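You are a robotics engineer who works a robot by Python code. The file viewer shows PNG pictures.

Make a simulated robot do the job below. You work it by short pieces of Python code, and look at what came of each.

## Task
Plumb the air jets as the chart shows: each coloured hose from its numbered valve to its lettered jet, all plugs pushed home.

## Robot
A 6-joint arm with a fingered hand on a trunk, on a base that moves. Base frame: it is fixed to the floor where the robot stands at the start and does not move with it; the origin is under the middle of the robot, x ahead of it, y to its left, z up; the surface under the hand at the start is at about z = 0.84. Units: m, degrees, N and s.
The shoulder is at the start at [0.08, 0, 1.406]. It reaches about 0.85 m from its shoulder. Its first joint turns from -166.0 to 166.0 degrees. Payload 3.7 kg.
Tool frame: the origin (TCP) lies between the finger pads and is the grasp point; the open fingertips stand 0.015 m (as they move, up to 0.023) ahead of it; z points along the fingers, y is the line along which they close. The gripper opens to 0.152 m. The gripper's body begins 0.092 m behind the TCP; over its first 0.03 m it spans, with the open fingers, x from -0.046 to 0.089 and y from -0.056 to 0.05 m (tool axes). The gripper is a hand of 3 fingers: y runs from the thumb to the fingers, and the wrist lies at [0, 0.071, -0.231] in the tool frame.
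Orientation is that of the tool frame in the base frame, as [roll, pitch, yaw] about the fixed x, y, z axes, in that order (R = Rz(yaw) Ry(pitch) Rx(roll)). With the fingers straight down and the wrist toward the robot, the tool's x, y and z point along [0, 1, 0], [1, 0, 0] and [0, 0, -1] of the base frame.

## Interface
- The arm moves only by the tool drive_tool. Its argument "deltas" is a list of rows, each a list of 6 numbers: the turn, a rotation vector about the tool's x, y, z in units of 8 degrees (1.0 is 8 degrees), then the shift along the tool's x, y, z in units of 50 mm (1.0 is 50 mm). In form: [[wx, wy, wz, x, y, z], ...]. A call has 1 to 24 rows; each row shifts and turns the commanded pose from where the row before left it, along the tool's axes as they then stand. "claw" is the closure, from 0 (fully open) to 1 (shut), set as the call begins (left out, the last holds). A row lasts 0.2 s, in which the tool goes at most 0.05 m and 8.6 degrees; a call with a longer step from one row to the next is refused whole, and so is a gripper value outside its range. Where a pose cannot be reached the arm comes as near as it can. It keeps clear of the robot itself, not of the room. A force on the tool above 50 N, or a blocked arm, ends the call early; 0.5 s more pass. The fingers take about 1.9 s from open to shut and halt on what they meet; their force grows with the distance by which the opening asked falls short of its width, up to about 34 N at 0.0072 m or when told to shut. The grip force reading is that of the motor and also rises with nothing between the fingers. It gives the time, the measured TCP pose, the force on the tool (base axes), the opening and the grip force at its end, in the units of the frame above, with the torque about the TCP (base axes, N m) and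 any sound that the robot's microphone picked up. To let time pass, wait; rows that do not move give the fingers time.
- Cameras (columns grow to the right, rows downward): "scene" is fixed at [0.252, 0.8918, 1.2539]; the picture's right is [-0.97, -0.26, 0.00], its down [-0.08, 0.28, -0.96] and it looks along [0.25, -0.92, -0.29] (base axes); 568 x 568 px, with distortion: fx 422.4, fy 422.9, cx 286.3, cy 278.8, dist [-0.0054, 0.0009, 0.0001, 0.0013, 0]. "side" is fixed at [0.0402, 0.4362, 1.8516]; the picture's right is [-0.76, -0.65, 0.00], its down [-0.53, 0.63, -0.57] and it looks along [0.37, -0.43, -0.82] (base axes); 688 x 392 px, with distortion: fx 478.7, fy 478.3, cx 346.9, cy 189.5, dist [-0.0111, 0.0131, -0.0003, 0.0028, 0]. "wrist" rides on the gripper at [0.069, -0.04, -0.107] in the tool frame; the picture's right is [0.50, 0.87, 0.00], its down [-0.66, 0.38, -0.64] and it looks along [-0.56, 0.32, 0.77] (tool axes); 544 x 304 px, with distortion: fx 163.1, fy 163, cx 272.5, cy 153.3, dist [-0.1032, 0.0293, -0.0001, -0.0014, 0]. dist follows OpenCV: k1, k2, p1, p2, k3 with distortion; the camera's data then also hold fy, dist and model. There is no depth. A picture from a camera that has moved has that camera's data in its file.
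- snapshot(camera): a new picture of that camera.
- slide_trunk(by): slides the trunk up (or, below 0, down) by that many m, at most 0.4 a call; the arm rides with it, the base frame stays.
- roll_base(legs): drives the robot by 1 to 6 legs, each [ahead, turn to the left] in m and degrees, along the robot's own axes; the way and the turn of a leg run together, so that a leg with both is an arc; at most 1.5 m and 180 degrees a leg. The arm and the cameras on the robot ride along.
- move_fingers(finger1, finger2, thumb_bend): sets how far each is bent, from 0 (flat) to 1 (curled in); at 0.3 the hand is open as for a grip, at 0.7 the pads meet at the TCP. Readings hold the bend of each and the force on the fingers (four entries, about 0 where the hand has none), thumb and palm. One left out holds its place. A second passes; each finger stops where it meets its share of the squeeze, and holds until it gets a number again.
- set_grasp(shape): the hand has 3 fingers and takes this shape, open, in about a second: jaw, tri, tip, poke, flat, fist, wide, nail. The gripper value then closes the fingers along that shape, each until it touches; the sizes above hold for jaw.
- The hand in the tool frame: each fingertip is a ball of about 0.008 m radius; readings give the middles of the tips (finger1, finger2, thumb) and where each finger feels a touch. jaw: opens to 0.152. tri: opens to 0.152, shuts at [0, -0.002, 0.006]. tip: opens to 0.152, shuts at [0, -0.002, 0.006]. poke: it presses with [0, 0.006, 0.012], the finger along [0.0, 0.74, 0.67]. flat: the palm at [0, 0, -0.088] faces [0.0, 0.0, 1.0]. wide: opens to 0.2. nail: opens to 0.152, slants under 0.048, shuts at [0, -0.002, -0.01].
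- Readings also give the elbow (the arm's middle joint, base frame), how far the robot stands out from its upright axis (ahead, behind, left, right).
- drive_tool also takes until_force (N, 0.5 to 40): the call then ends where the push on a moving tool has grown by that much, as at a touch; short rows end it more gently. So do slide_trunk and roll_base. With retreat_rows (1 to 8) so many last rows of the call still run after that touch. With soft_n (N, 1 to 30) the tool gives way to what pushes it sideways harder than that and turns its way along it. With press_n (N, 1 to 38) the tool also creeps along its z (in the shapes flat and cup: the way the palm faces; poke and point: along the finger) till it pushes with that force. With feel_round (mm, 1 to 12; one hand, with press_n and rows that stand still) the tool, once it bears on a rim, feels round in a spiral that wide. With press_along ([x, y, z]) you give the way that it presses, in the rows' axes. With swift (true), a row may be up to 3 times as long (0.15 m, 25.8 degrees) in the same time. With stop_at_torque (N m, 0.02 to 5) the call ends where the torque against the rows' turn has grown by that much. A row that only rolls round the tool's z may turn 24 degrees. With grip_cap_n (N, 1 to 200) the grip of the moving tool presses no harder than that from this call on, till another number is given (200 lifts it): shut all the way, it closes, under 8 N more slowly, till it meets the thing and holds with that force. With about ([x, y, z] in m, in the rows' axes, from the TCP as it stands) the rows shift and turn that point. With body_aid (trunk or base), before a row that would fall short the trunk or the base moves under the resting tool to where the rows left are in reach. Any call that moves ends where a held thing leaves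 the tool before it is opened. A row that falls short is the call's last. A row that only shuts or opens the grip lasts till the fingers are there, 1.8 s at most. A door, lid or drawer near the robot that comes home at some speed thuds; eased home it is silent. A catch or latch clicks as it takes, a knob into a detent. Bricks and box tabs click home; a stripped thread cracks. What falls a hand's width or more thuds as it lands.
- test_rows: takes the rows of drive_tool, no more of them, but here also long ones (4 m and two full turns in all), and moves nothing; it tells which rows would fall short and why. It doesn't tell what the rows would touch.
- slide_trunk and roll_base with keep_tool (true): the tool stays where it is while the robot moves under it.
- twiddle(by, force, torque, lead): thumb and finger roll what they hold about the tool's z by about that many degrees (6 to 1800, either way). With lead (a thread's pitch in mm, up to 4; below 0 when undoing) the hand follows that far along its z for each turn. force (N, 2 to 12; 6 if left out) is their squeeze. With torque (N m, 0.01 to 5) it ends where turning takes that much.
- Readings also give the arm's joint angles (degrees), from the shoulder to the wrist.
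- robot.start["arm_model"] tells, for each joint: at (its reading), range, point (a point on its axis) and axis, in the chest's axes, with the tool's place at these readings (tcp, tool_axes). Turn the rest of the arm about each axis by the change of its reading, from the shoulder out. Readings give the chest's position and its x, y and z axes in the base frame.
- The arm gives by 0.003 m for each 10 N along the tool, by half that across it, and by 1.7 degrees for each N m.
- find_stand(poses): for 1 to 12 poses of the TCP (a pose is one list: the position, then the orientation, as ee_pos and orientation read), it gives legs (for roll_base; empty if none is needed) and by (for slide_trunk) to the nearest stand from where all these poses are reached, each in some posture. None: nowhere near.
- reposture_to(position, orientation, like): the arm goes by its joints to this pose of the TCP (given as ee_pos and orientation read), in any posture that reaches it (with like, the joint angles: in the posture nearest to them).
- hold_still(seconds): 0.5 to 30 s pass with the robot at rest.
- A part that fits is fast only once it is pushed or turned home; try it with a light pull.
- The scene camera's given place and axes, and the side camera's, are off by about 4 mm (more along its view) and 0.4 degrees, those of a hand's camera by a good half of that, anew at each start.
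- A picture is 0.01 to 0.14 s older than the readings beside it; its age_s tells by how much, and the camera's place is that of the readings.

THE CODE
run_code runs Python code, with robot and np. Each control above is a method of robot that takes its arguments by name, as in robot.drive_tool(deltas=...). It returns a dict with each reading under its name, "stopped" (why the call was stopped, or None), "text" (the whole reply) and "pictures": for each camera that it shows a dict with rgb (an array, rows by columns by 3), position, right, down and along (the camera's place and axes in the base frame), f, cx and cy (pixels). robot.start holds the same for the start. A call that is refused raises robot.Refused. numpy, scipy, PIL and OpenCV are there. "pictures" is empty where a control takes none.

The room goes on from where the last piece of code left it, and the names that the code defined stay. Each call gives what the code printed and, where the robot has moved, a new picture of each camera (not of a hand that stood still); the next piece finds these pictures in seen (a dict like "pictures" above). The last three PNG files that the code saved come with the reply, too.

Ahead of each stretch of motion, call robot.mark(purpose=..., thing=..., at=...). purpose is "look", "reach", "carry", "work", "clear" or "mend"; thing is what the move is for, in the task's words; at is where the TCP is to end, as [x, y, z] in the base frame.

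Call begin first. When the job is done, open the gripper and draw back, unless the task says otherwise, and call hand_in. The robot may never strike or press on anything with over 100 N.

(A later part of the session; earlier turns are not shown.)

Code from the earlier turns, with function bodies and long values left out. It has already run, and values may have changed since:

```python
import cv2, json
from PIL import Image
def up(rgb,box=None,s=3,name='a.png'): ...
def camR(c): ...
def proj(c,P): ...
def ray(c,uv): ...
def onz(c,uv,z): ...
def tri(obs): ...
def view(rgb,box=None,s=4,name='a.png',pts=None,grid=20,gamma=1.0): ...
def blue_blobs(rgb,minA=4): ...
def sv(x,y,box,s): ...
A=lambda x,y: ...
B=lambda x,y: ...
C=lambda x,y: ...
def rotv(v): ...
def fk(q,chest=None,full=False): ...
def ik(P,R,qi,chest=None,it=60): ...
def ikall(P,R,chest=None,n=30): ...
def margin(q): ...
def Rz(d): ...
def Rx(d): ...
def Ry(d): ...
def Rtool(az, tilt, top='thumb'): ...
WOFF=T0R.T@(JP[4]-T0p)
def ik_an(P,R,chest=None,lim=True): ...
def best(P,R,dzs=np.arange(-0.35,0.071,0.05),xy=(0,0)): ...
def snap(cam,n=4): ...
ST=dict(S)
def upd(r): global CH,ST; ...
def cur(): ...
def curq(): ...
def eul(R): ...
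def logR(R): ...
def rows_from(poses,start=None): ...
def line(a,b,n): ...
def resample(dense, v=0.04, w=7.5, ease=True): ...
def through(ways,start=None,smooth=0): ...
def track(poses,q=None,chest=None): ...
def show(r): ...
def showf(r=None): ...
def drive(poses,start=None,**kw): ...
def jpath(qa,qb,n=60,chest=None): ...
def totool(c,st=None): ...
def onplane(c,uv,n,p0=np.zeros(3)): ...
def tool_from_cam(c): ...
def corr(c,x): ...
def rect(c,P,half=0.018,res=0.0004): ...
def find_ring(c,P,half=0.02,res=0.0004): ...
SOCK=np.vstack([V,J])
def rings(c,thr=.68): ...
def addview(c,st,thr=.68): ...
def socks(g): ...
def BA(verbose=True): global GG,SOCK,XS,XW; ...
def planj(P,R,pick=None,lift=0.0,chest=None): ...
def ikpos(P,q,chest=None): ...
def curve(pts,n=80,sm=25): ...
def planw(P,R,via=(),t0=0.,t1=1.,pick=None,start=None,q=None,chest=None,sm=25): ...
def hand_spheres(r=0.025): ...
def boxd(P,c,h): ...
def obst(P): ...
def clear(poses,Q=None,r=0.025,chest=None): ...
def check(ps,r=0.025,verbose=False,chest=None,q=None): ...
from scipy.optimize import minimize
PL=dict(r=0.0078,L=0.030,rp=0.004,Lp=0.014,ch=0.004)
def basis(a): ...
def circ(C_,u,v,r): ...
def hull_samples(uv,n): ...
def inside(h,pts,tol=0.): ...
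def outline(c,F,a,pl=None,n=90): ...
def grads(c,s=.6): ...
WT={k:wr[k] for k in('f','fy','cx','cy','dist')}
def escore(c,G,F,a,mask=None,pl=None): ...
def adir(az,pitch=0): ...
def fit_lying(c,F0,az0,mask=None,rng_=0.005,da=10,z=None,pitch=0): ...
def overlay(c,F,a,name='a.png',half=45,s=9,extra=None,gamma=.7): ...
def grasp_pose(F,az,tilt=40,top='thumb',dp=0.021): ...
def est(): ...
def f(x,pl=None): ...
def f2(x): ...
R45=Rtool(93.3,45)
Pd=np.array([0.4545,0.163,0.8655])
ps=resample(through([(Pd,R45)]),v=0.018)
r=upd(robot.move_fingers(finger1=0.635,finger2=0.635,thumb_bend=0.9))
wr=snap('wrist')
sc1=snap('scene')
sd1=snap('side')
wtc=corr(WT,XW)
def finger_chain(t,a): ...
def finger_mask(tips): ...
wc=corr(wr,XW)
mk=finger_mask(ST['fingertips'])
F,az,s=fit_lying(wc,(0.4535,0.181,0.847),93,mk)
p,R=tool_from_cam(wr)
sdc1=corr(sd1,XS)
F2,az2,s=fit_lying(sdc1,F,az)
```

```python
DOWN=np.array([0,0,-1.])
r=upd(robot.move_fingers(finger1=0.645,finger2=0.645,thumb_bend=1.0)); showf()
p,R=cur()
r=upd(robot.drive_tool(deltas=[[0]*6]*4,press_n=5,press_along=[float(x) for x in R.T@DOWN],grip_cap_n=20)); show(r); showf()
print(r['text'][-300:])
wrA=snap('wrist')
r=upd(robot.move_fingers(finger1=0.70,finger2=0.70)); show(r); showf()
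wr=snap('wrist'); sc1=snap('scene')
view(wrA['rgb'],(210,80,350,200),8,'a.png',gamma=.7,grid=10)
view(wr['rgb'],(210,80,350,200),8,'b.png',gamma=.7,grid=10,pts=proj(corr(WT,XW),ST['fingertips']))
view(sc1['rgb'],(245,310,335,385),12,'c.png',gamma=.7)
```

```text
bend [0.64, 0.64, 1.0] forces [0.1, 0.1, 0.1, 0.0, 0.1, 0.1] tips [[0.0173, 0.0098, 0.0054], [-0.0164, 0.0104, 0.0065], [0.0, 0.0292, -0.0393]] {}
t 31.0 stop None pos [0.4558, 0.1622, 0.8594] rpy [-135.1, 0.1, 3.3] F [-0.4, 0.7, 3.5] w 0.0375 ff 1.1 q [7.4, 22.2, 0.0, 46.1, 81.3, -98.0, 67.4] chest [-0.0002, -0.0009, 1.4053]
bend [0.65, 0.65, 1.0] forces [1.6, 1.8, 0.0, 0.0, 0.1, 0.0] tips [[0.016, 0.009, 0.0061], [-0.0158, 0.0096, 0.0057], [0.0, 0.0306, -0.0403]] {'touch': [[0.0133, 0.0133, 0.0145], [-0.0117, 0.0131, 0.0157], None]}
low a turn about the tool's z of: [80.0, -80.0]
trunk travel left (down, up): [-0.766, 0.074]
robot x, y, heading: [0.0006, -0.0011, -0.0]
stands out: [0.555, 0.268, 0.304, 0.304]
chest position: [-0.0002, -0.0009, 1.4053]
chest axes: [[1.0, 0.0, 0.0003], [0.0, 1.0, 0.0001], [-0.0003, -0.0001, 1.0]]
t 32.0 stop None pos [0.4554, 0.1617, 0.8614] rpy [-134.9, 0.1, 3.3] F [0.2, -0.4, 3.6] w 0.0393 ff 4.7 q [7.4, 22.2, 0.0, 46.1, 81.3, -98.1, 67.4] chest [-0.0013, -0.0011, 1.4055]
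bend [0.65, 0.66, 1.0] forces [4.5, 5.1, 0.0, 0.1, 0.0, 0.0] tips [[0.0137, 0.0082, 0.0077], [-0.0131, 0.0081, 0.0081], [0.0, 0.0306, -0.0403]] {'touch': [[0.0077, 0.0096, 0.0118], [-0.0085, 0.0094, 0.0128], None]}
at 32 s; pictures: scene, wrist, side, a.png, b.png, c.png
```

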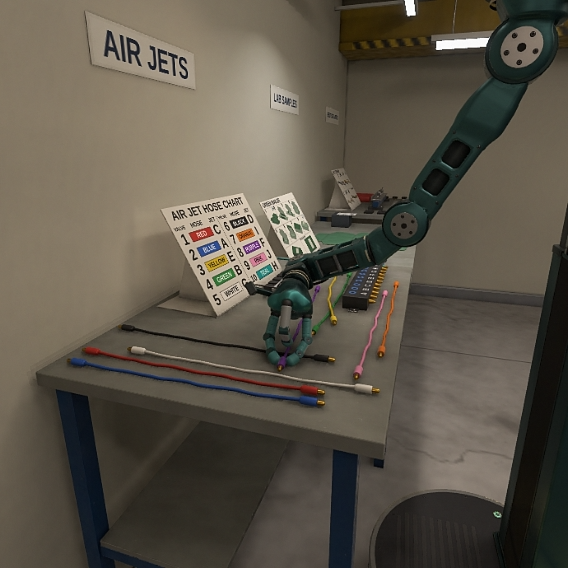

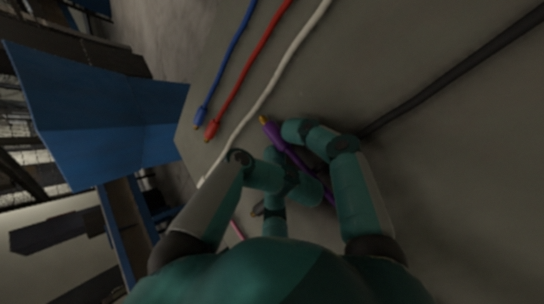

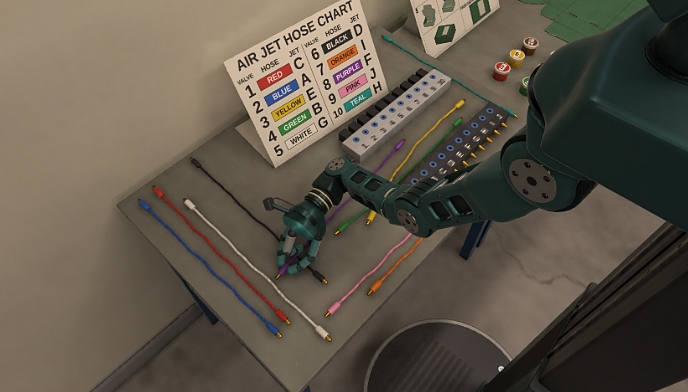

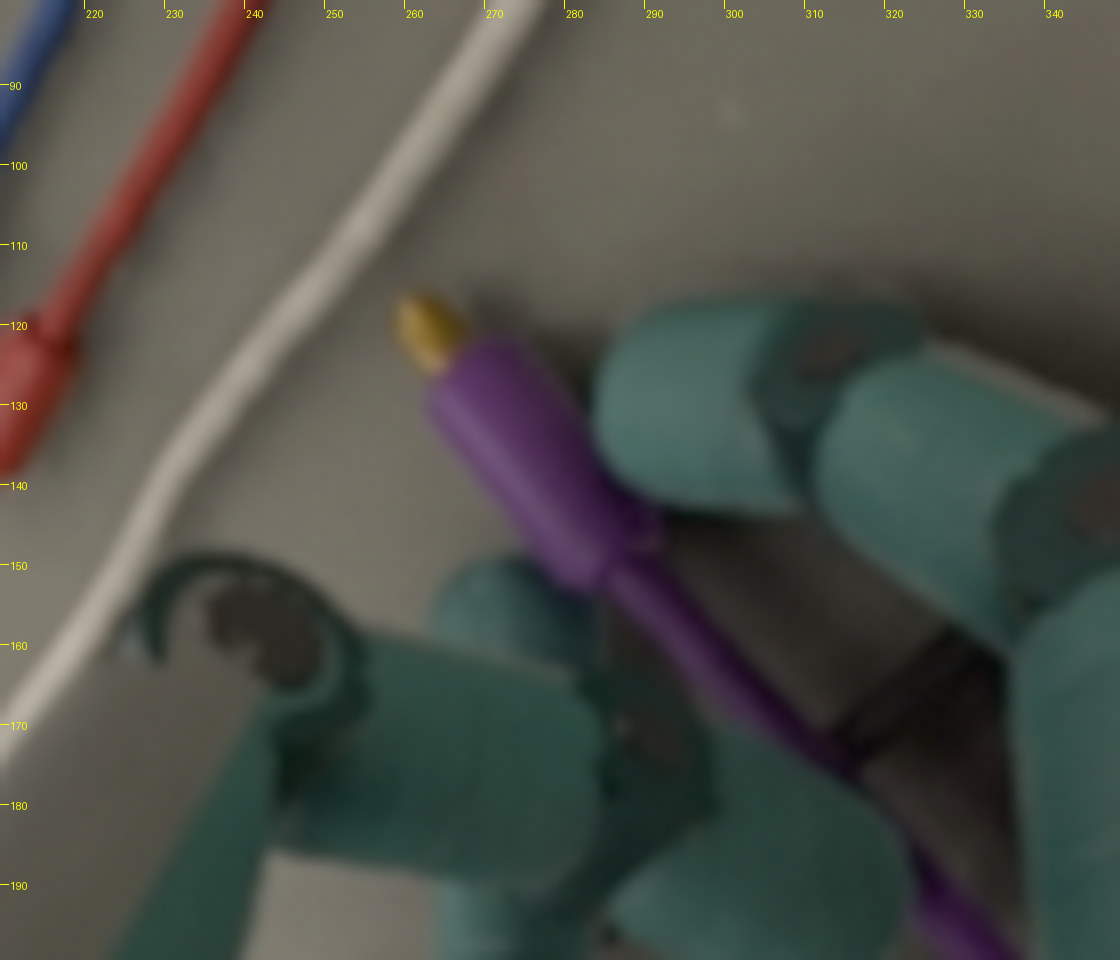

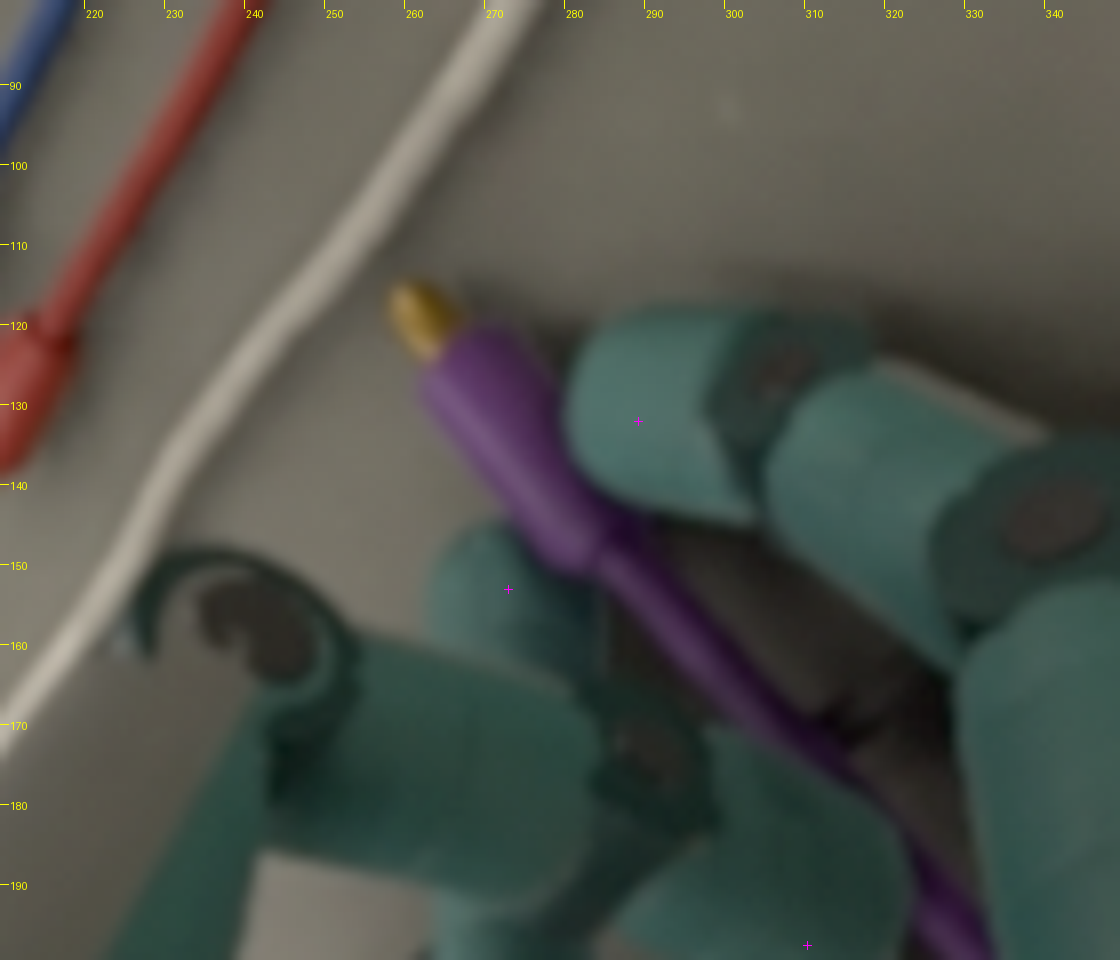

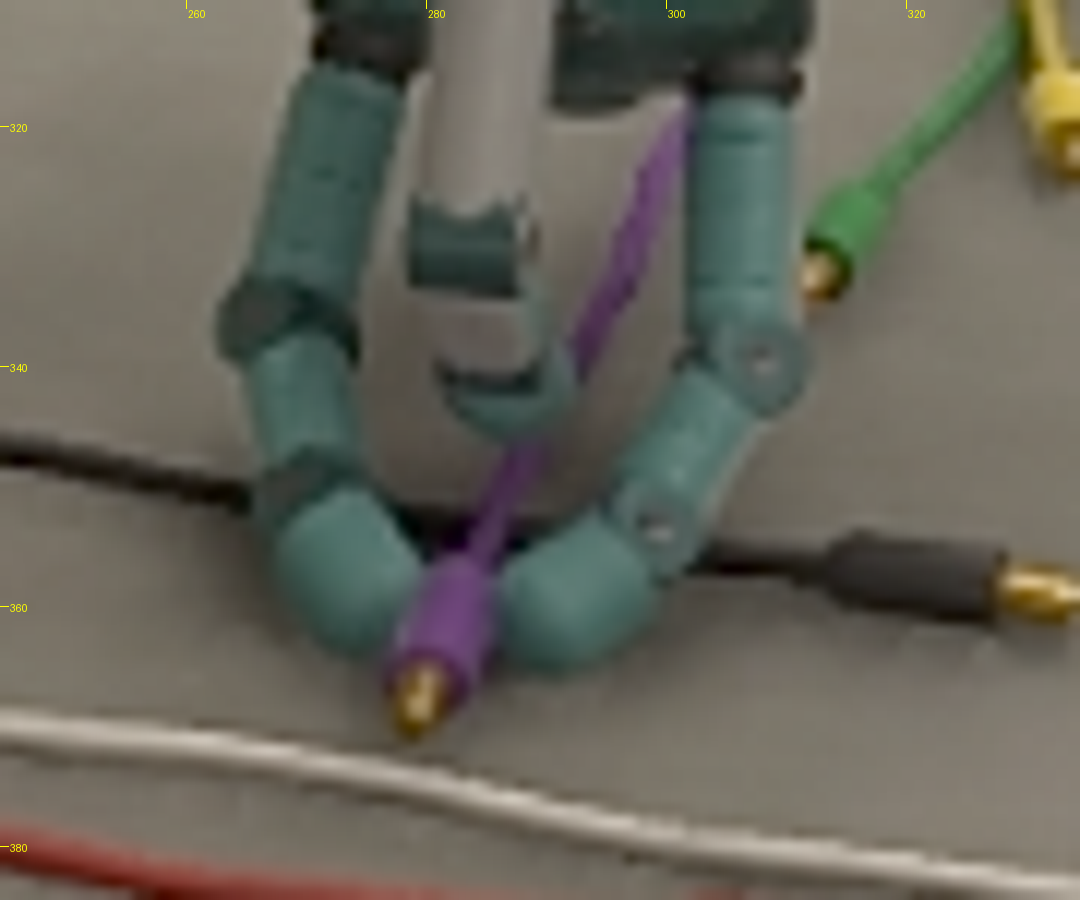

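```python
robot.mark(purpose='carry',thing='purple hose, first plug to jet F',at=[0.355,-0.394,0.90])
p,R=cur()
r=drive([(p+[0,dy,dz],R) for dy,dz in ((0,0.004),(0,0.012),(0,0.03),(0,0.06),(0,0.09),(0,0.12),(0,0.14))]); showf()
wr=snap('wrist'); sc1=snap('scene'); sd1=snap('side')
view(wr['rgb'],(210,80,350,200),8,'a.png',gamma=.7,grid=10,pts=proj(corr(WT,XW),ST['fingertips']))
view(sc1['rgb'],(235,220,365,385),7,'b.png',gamma=.7)
view(sd1['rgb'],(235,110,425,300),6,'c.png',gamma=.7)
```

```text
t 33.7 stop None pos [0.4563, 0.163, 0.9991] rpy [-135.0, 0.1, 3.3] F [-1.2, 0.2, -0.8] w 0.0404 ff 2.2 q [7.3, 16.2, 0.0, 86.7, 87.3, -101.5, 102.3] chest [-0.0005, 0.0001, 1.4054]
bend [0.65, 0.65, 1.0] forces [2.2, 2.1, 0.0, 0.0, 0.0, 0.0] tips [[0.0141, 0.0081, 0.0089], [-0.0128, 0.0076, 0.0099], [0.0, 0.0306, -0.0403]] {'touch': [[0.007, 0.0081, 0.0102], [-0.006, 0.0083, 0.0094], None]}
at 34 s; pictures: scene, wrist, side, a.png, b.png, c.png
```

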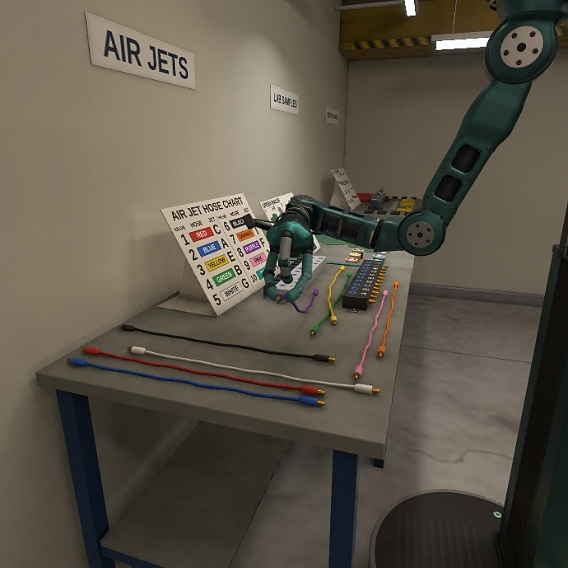

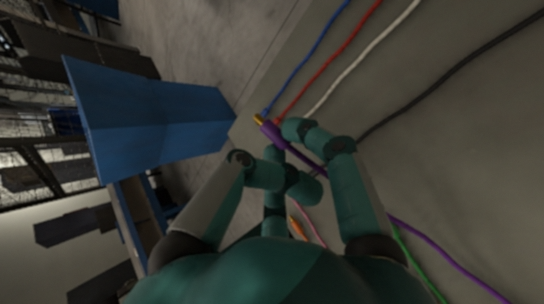

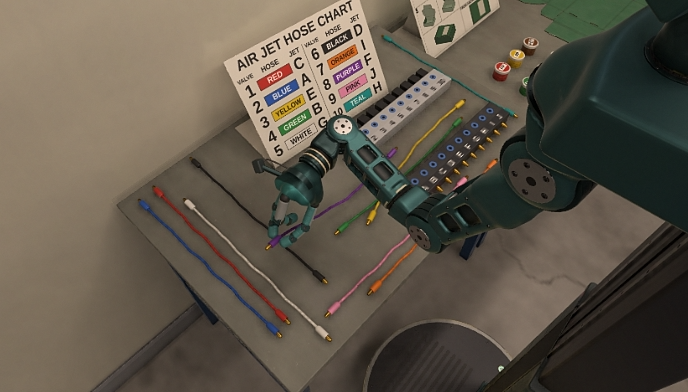

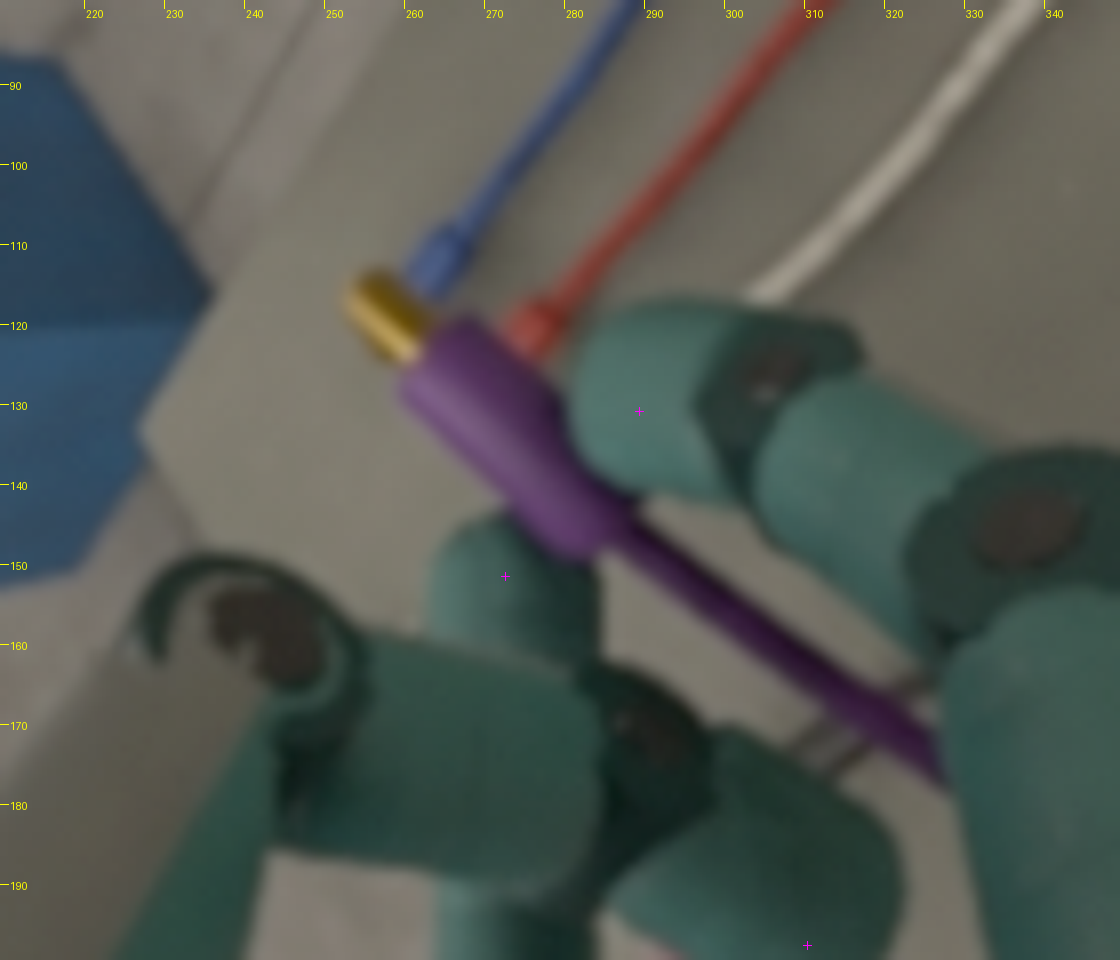

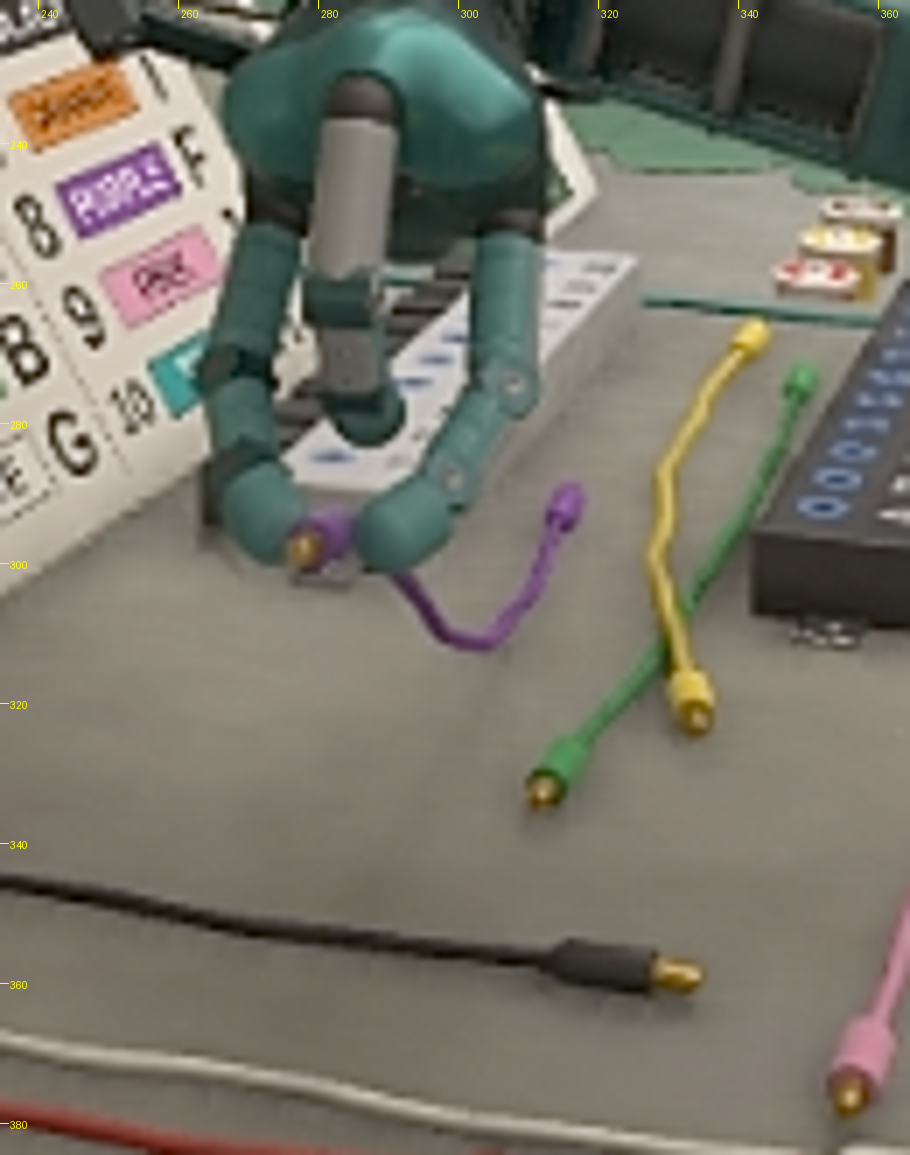

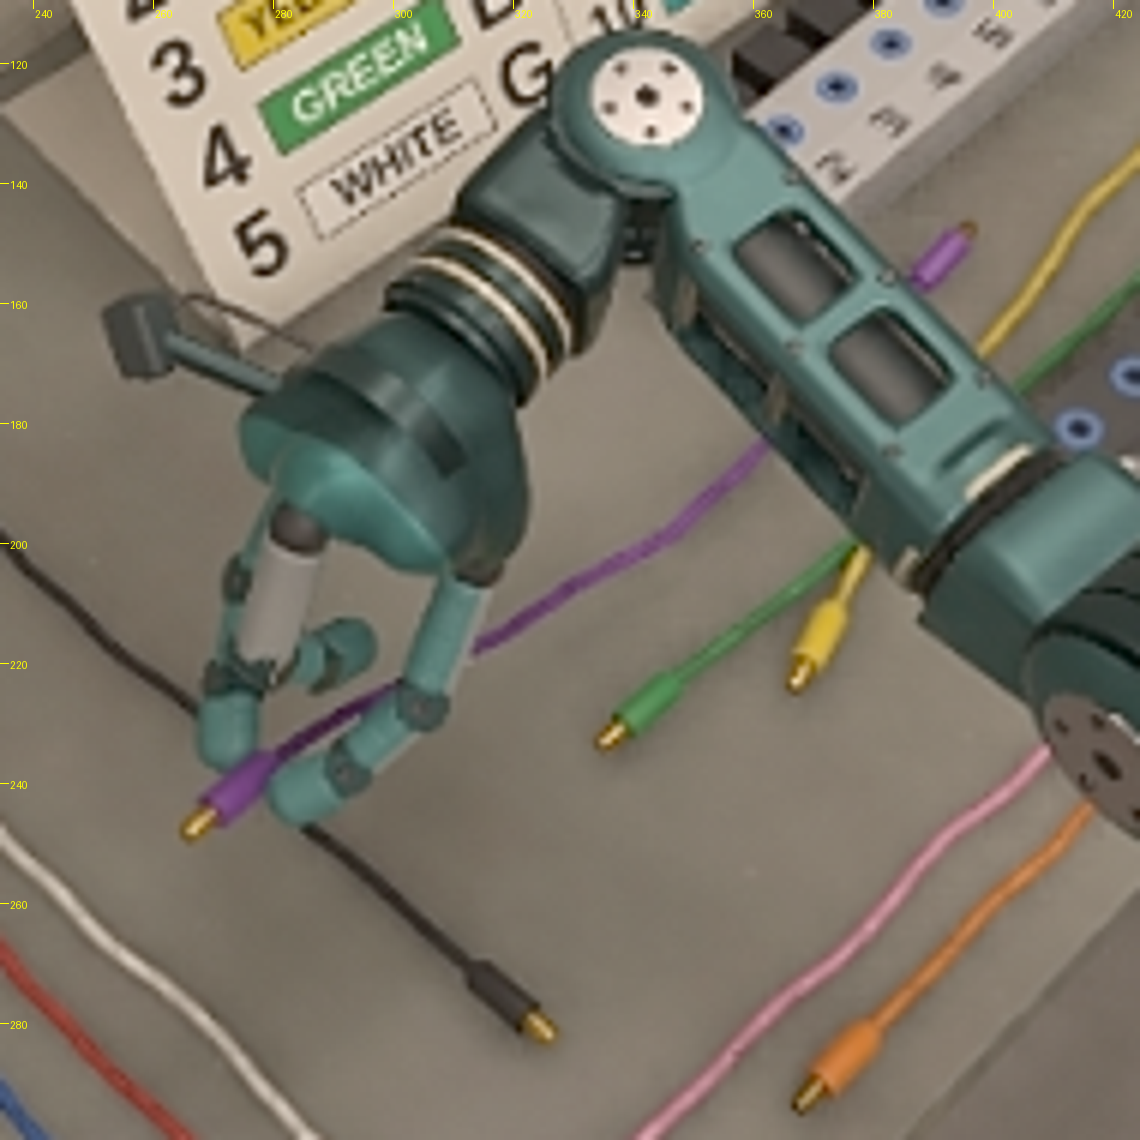

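```python
r=upd(robot.move_fingers(finger1=0.80,finger2=0.80)); show(r); showf()
wr=snap('wrist')
view(wr['rgb'],(210,80,350,200),8,'a.png',gamma=.7,grid=10,pts=proj(corr(WT,XW),ST['fingertips']))
```

```text
t 34.6 stop None pos [0.4566, 0.1629, 0.9986] rpy [-135.0, 0.1, 3.2] F [0.6, -1.1, 0.8] w 0.0398 ff 6.9 q [7.4, 16.2, 0.0, 86.4, 87.4, -101.5, 102.1] chest [-0.0004, 0.0001, 1.4054]
bend [0.66, 0.65, 1.0] forces [7.1, 7.2, 0.0, 0.0, 0.1, 0.0] tips [[0.0127, 0.0075, 0.009], [-0.0133, 0.0071, 0.009], [0.0, 0.0306, -0.0403]] {'touch': [[0.0071, 0.0071, 0.0095], [-0.0076, 0.0071, 0.0084], None]}
at 35 s; pictures: scene, wrist, side, a.png
```

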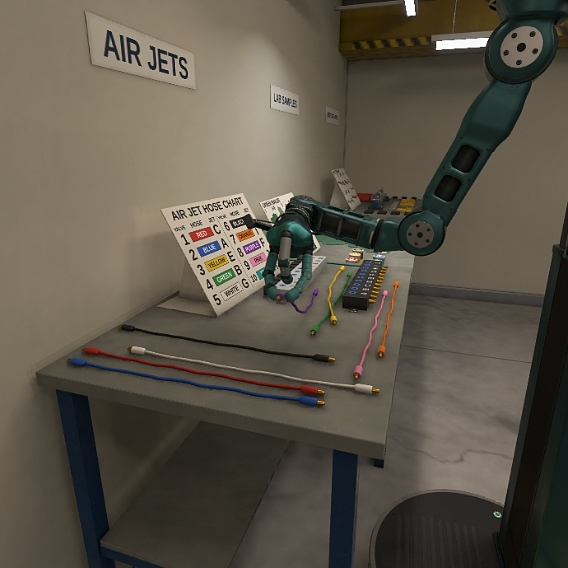

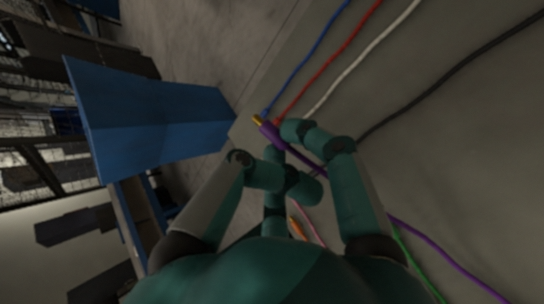

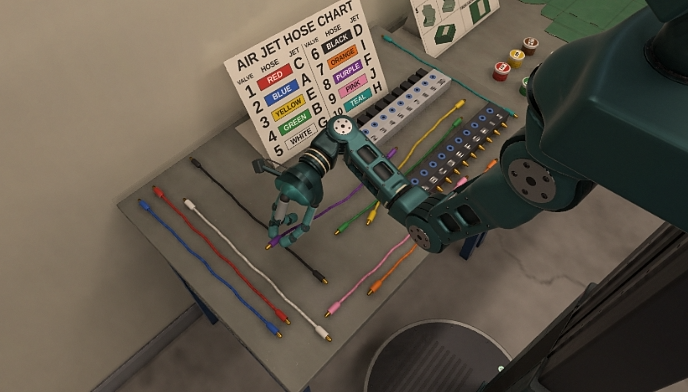

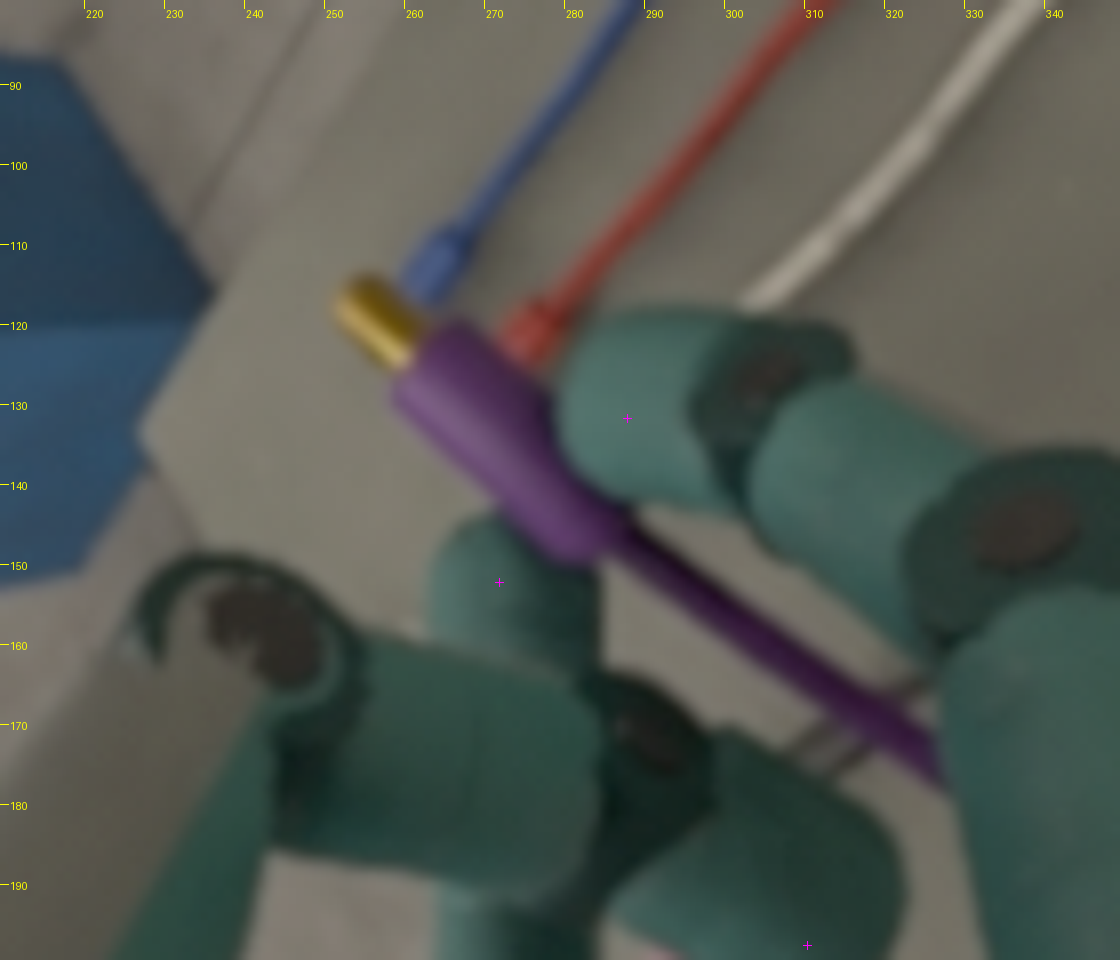

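```python
def adir_t(th,yw=0,top='thumb'):
    th,yw=np.radians([th,yw]); a=np.array([np.sin(yw),-np.sin(th)*np.cos(yw),np.cos(th)*np.cos(yw)])
    return a if top=='thumb' else Rz(120)@a
print(Rz(120)@np.array([0,-1,0]))
def pinch_c(top='thumb'):
    idx=(0,1) if top=='thumb' else (1,2); t=np.array(ST['fingertips'])[list(idx)].mean(0)
    return t
def fit_held(w,top='thumb',th0=(45,),dp0=(0.021,),free=False,C0=None):
    c=corr(WT,XW); c['rgb']=w['rgb']; mk=finger_mask(ST['fingertips']); C0=pinch_c(top) if C0 is None else C0; G=grads(c)
    def un(x):
        a=adir_t(x[0],x[3],top); b=adir_t(x[0]+90,0,top); s=adir_t(0,90,top)
        return C0+a*x[1]/1000+b*x[2]/1000+s*x[4]/1000,a
    def f(x): return -escore(c,G,*un(x),mk)+.004*((x[2]/1.)**2+(x[3]/2)**2+(x[4]/.4)**2)
    rs=[]
    for t in th0:
        for d in dp0:
            x0=np.array([t,d*1000,0,0,0.]); rs.append(minimize(f,x0,method='Nelder-Mead',options=dict(xatol=.03,fatol=1e-5,initial_simplex=x0+np.vstack([np.zeros(5),np.diag([4,1.5,1,1.5,.3])]))))
    o=min(rs,key=lambda o:o.fun); F,a=un(o.x); return F,a,o.x,-o.fun,c
Ft,at,x,s,c=fit_held(wr,th0=(48,55,62),dp0=(.019,.023)); print(Ft,at,x,s)
overlay(c,Ft,at,'a.png',half=30,s=12)
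sc1=snap('scene'); sd1=snap('side'); sdc1=corr(sd1,XS)
p,R=cur(); p=(p+tool_from_cam(wr)[0])/2
Fw=p+R@Ft; aw=R@at; print(Fw,aw)
overlay(sdc1,Fw,aw,'b.png',half=18,s=16,extra=proj(sdc1,np.array(ST['fingertips'])@R.T+p))
overlay(sc1,Fw,aw,'c.png',half=18,s=16,extra=proj(sc1,np.array(ST['fingertips'])@R.T+p))
```

```text
[0.866 0.5   0.   ]
[-0.0001 -0.0097  0.0244] [-0.0115 -0.8     0.5999] [53.1359 22.8342 -2.1543 -0.6602  0.4327] 0.5612677756632741
[0.4548 0.1863 0.9878] [-0.0665  0.9877  0.1415]
at 35 s; pictures: a.png, b.png, c.png
```

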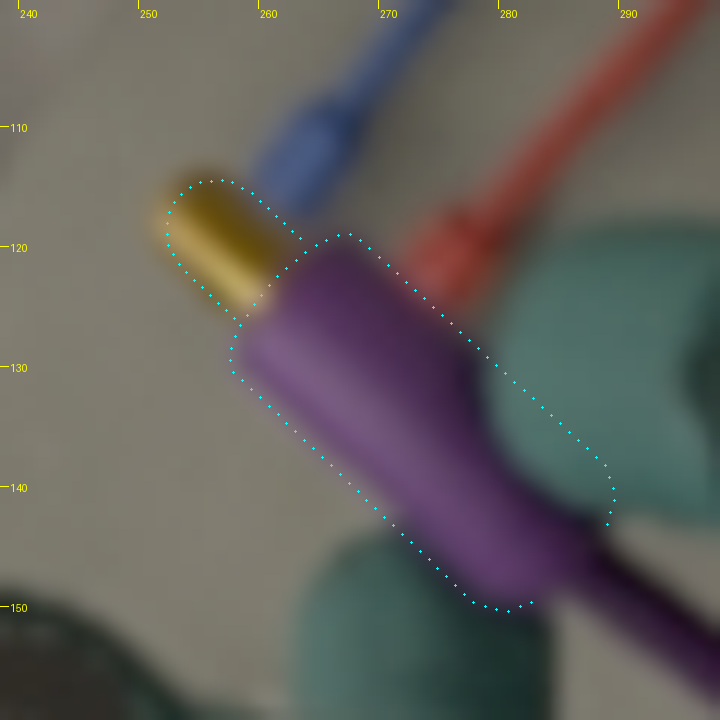

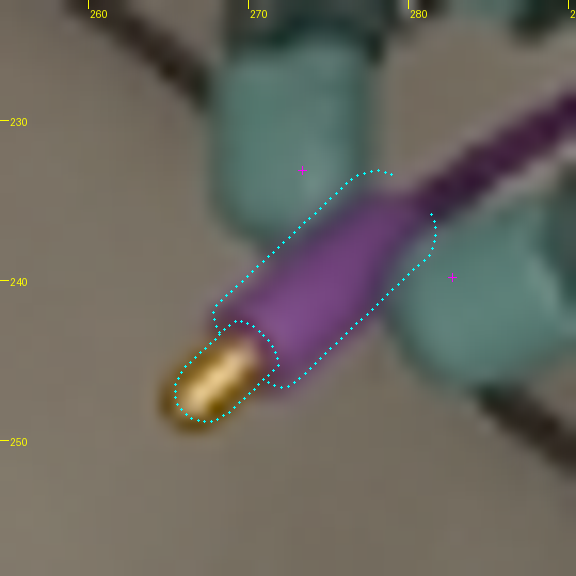

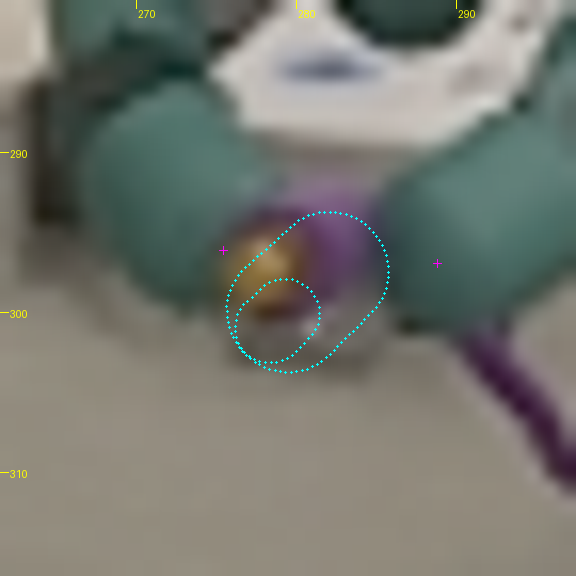

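```python
PL.update(Lp=0.0142)
Ft,at,x,s,c=fit_held(wr,th0=(48,55,62),dp0=(.019,.023)); print(Ft,at,x,s)
def hand_spheres(r=0.015,top=None):
    top=top or TOP; out=[]
    for a in (30,150,270):
        u=np.array([np.cos(np.radians(a)),np.sin(np.radians(a)),0]); z=np.array([0,0,1.])
        if a==(270 if top=='thumb' else 30): out+=[(u*-.0306-z*.04,.009),(u*-.012-z*.021,.0105),(u*.021-z*.033,.011),(u*.04-z*.084,.014)]
        else: out+=[(u*r+z*.007,.009),(u*(r+.0145)-z*.003,.01),(u*(.054+(r-.025)*.4)-z*(.037+(r-.025)*.2),.011),(u*.04-z*.084,.014)]
    out+=[(np.array([0,0,-.125]),.046),(np.array([.072,-.042,-.11]),.018),(np.array([0,.026,-.177]),.035),(WOFF,.048)]
    return np.array([o[0] for o in out]),np.array([o[1] for o in out])
TOP='thumb'
def ins_R(az,at,top=None):
    # tool axes with the held plug (direction at, tool frame) pointing down and the curled finger's side towards az
    top=top or TOP; u=np.array([0,-1.,0]) if top=='thumb' else np.array([.866,.5,0])
    b=u-at*(u@at); b/=np.linalg.norm(b); h=adir(az)
    return np.stack([DOWN,h,np.cross(DOWN,h)],1)@np.stack([at,b,np.cross(at,b)],0)
def ins_pose(P,az,Ft,at,top=None):
    R=ins_R(az,at,top); return np.array(P)-R@Ft,R
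for az in range(90,271,15):
    P,R=ins_pose(SOCK[15],az,Ft,at); print(az,[[np.round(q).astype(int).tolist() for q in ik_an(P+[0,0,h],R)] for h in (0,.08)])
for P in ([.52,.10,1.36],[.5,.15,1.36]):
  for az in (60,75,90,105):
    print(P,az,[[np.round(q).astype(int).tolist() for q in ik_an(np.array(P),Rtool(az,t))] for t in (60,45,20,0)])
```

```text
[-0.0004 -0.0093  0.0249] [-0.0235 -0.785   0.619 ] [51.742  22.8522 -2.1734 -1.3458  0.4355] 0.5623365336733346
90 [[[43, 10, 91, -7, -92, 45]], [[43, 13, 104, -8, -108, 43]]]
105 [[[48, 7, 95, -4, -91, 25]], [[48, 10, 109, -4, -108, 24]]]
120 [[[55, 5, 97, 1, -91, 4]], [[55, 8, 111, 1, -108, 4]]]
135 [[[61, 6, 96, 5, -92, -17]], [[61, 9, 110, 5, -108, -16]]]
150 [[[67, 10, 92, 8, -93, -38]], [[67, 13, 106, 9, -109, -35]]]
165 [[[71, 15, 84, 11, -94, -56]], [[71, 17, 98, 11, -110, -53]]]
180 [[[73, 22, 74, 12, -94, -74]], [[73, 23, 89, 12, -110, -70]]]
195 [[[74, 30, 60, 12, -91, -90]], [[74, 30, 77, 12, -108, -86]]]
210 [[[73, 40, 40, 11, -85, -106]], [[73, 38, 63, 11, -105, -102]]]
225 [[], [[71, 47, 44, 10, -98, -117]]]
240 [[], []]
255 [[], []]
270 [[], []]
[0.52, 0.1, 1.36] 60 [[[18, 40, 127, 80, -78, 167]], [], [], []]
[0.52, 0.1, 1.36] 75 [[[19, 45, 112, 97, -82, 157]], [[15, 53, 111, 89, -95, 164]], [], []]
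[0.52, 0.1, 1.36] 90 [[[17, 51, 96, 110, -91, 148]], [[14, 58, 96, 101, -101, 154]], [], []]
[0.52, 0.1, 1.36] 105 [[[14, 58, 77, 118, -103, 141]], [[12, 64, 79, 109, -110, 145]], [], []]
[0.5, 0.15, 1.36] 60 [[], [], [], []]
[0.5, 0.15, 1.36] 75 [[[12, 42, 120, 90, -80, 162]], [[9, 52, 118, 83, -94, 170]], [], []]
[0.5, 0.15, 1.36] 90 [[[11, 47, 105, 105, -87, 152]], [[9, 55, 104, 96, -98, 160]], [], []]
[0.5, 0.15, 1.36] 105 [[[9, 54, 87, 115, -97, 145]], [[7, 60, 89, 106, -105, 150]], [], []]
at 35 s; pictures: none, as the robot has not moved
```

```python
def plank(keys,sm=12,n=120,chest=None,start=None,q=None):
    # keys: (P,R) or (P,None); wrist joints run evenly between the keys that have an R
    p0,R0=cur() if start is None else start; q=curq() if q is None else q
    q=min(ik_an(p0,R0,chest,lim=False),key=lambda x:np.abs((x-q+180)%360-180).sum(),default=q)
    pts=np.array([p0]+[np.array(k[0],float) for k in keys]); s=np.r_[0,np.cumsum(np.linalg.norm(np.diff(pts,axis=0),axis=1)+1e-6)]; s/=s[-1]
    ts=[0];Ws=[q[3:]]; ql=q
    for si,(P,R) in zip(s[1:],keys):
        if R is None: continue
        so=ik_an(np.array(P,float),R,chest); assert so,('no IK',P); ql=min(so,key=lambda x:np.abs(x-ql).sum()); ts.append(si); Ws.append(ql[3:])
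    t=np.linspace(0,1,n); Wq=np.stack([np.interp(t,ts,np.array(Ws)[:,k]) for k in range(3)],1)
    for k in range(sm): Wq[1:-1]=(Wq[:-2]+Wq[2:]+2*Wq[1:-1])/4
    C_=curve(pts,n,sm); d=[]; qq=q.copy()
    for c_,w_ in zip(C_,Wq):
        qq[3:]=w_; qq=ikpos(c_,qq,chest); d.append(fk(qq,chest))
    d[0]=(p0,R0); d[-1]=(np.array(keys[-1][0],float),keys[-1][1]); return d
def hang(ps,at,step=1):
    u=np.array([0,-1.,0]) if TOP=='thumb' else np.array([.866,.5,0]); b=u-at*(u@at); b/=np.linalg.norm(b); sx=np.cross(at,b)
    Q=track(ps)
    for (p,R),q in list(zip(ps,Q))[::step]:
        g=R.T@DOWN; e=R@(-b-at); print(np.round(p,3),'g along/b/side',np.round([g@at,g@b,g@sx],2),'exit az',round(np.degrees(np.arctan2(e[1],e[0]))),np.round(q))
at=adir_t(54)
Ph,Rh=ins_pose(SOCK[15]+[0,0,0.0142+0.02],165,Ft,at); print(Ph)
keys=[((0.48,0.15,1.15),None),((0.515,0.11,1.37),Rtool(88,42)),((0.505,0.06,1.33),None),((0.45,-0.13,1.17),Rtool(105,-5)),((0.385,-0.32,1.0),ins_R(150,at)),(Ph,Rh)]
ps=resample(plank(keys),v=0.035); check(ps,r=0.015); hang(ps,at)
```

```text
[ 0.3396 -0.3903  0.9273]
Traceback (most recent call last):
  File "code33", line 25, in <module>
    ps=resample(plank(keys),v=0.035); check(ps,r=0.015); hang(ps,at)
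                ~~~~~^^^^^^
  File "code33", line 10, in plank
    so=ik_an(np.array(P,float),R,chest); assert so,('no IK',P); ql=min(so,key=lambda x:np.abs(x-ql).sum()); ts.append(si); Ws.append(ql[3:])
                                                ^^
AssertionError: ('no IK', (0.45, -0.13, 1.17))
at 35 s; pictures: none, as the robot has not moved
```

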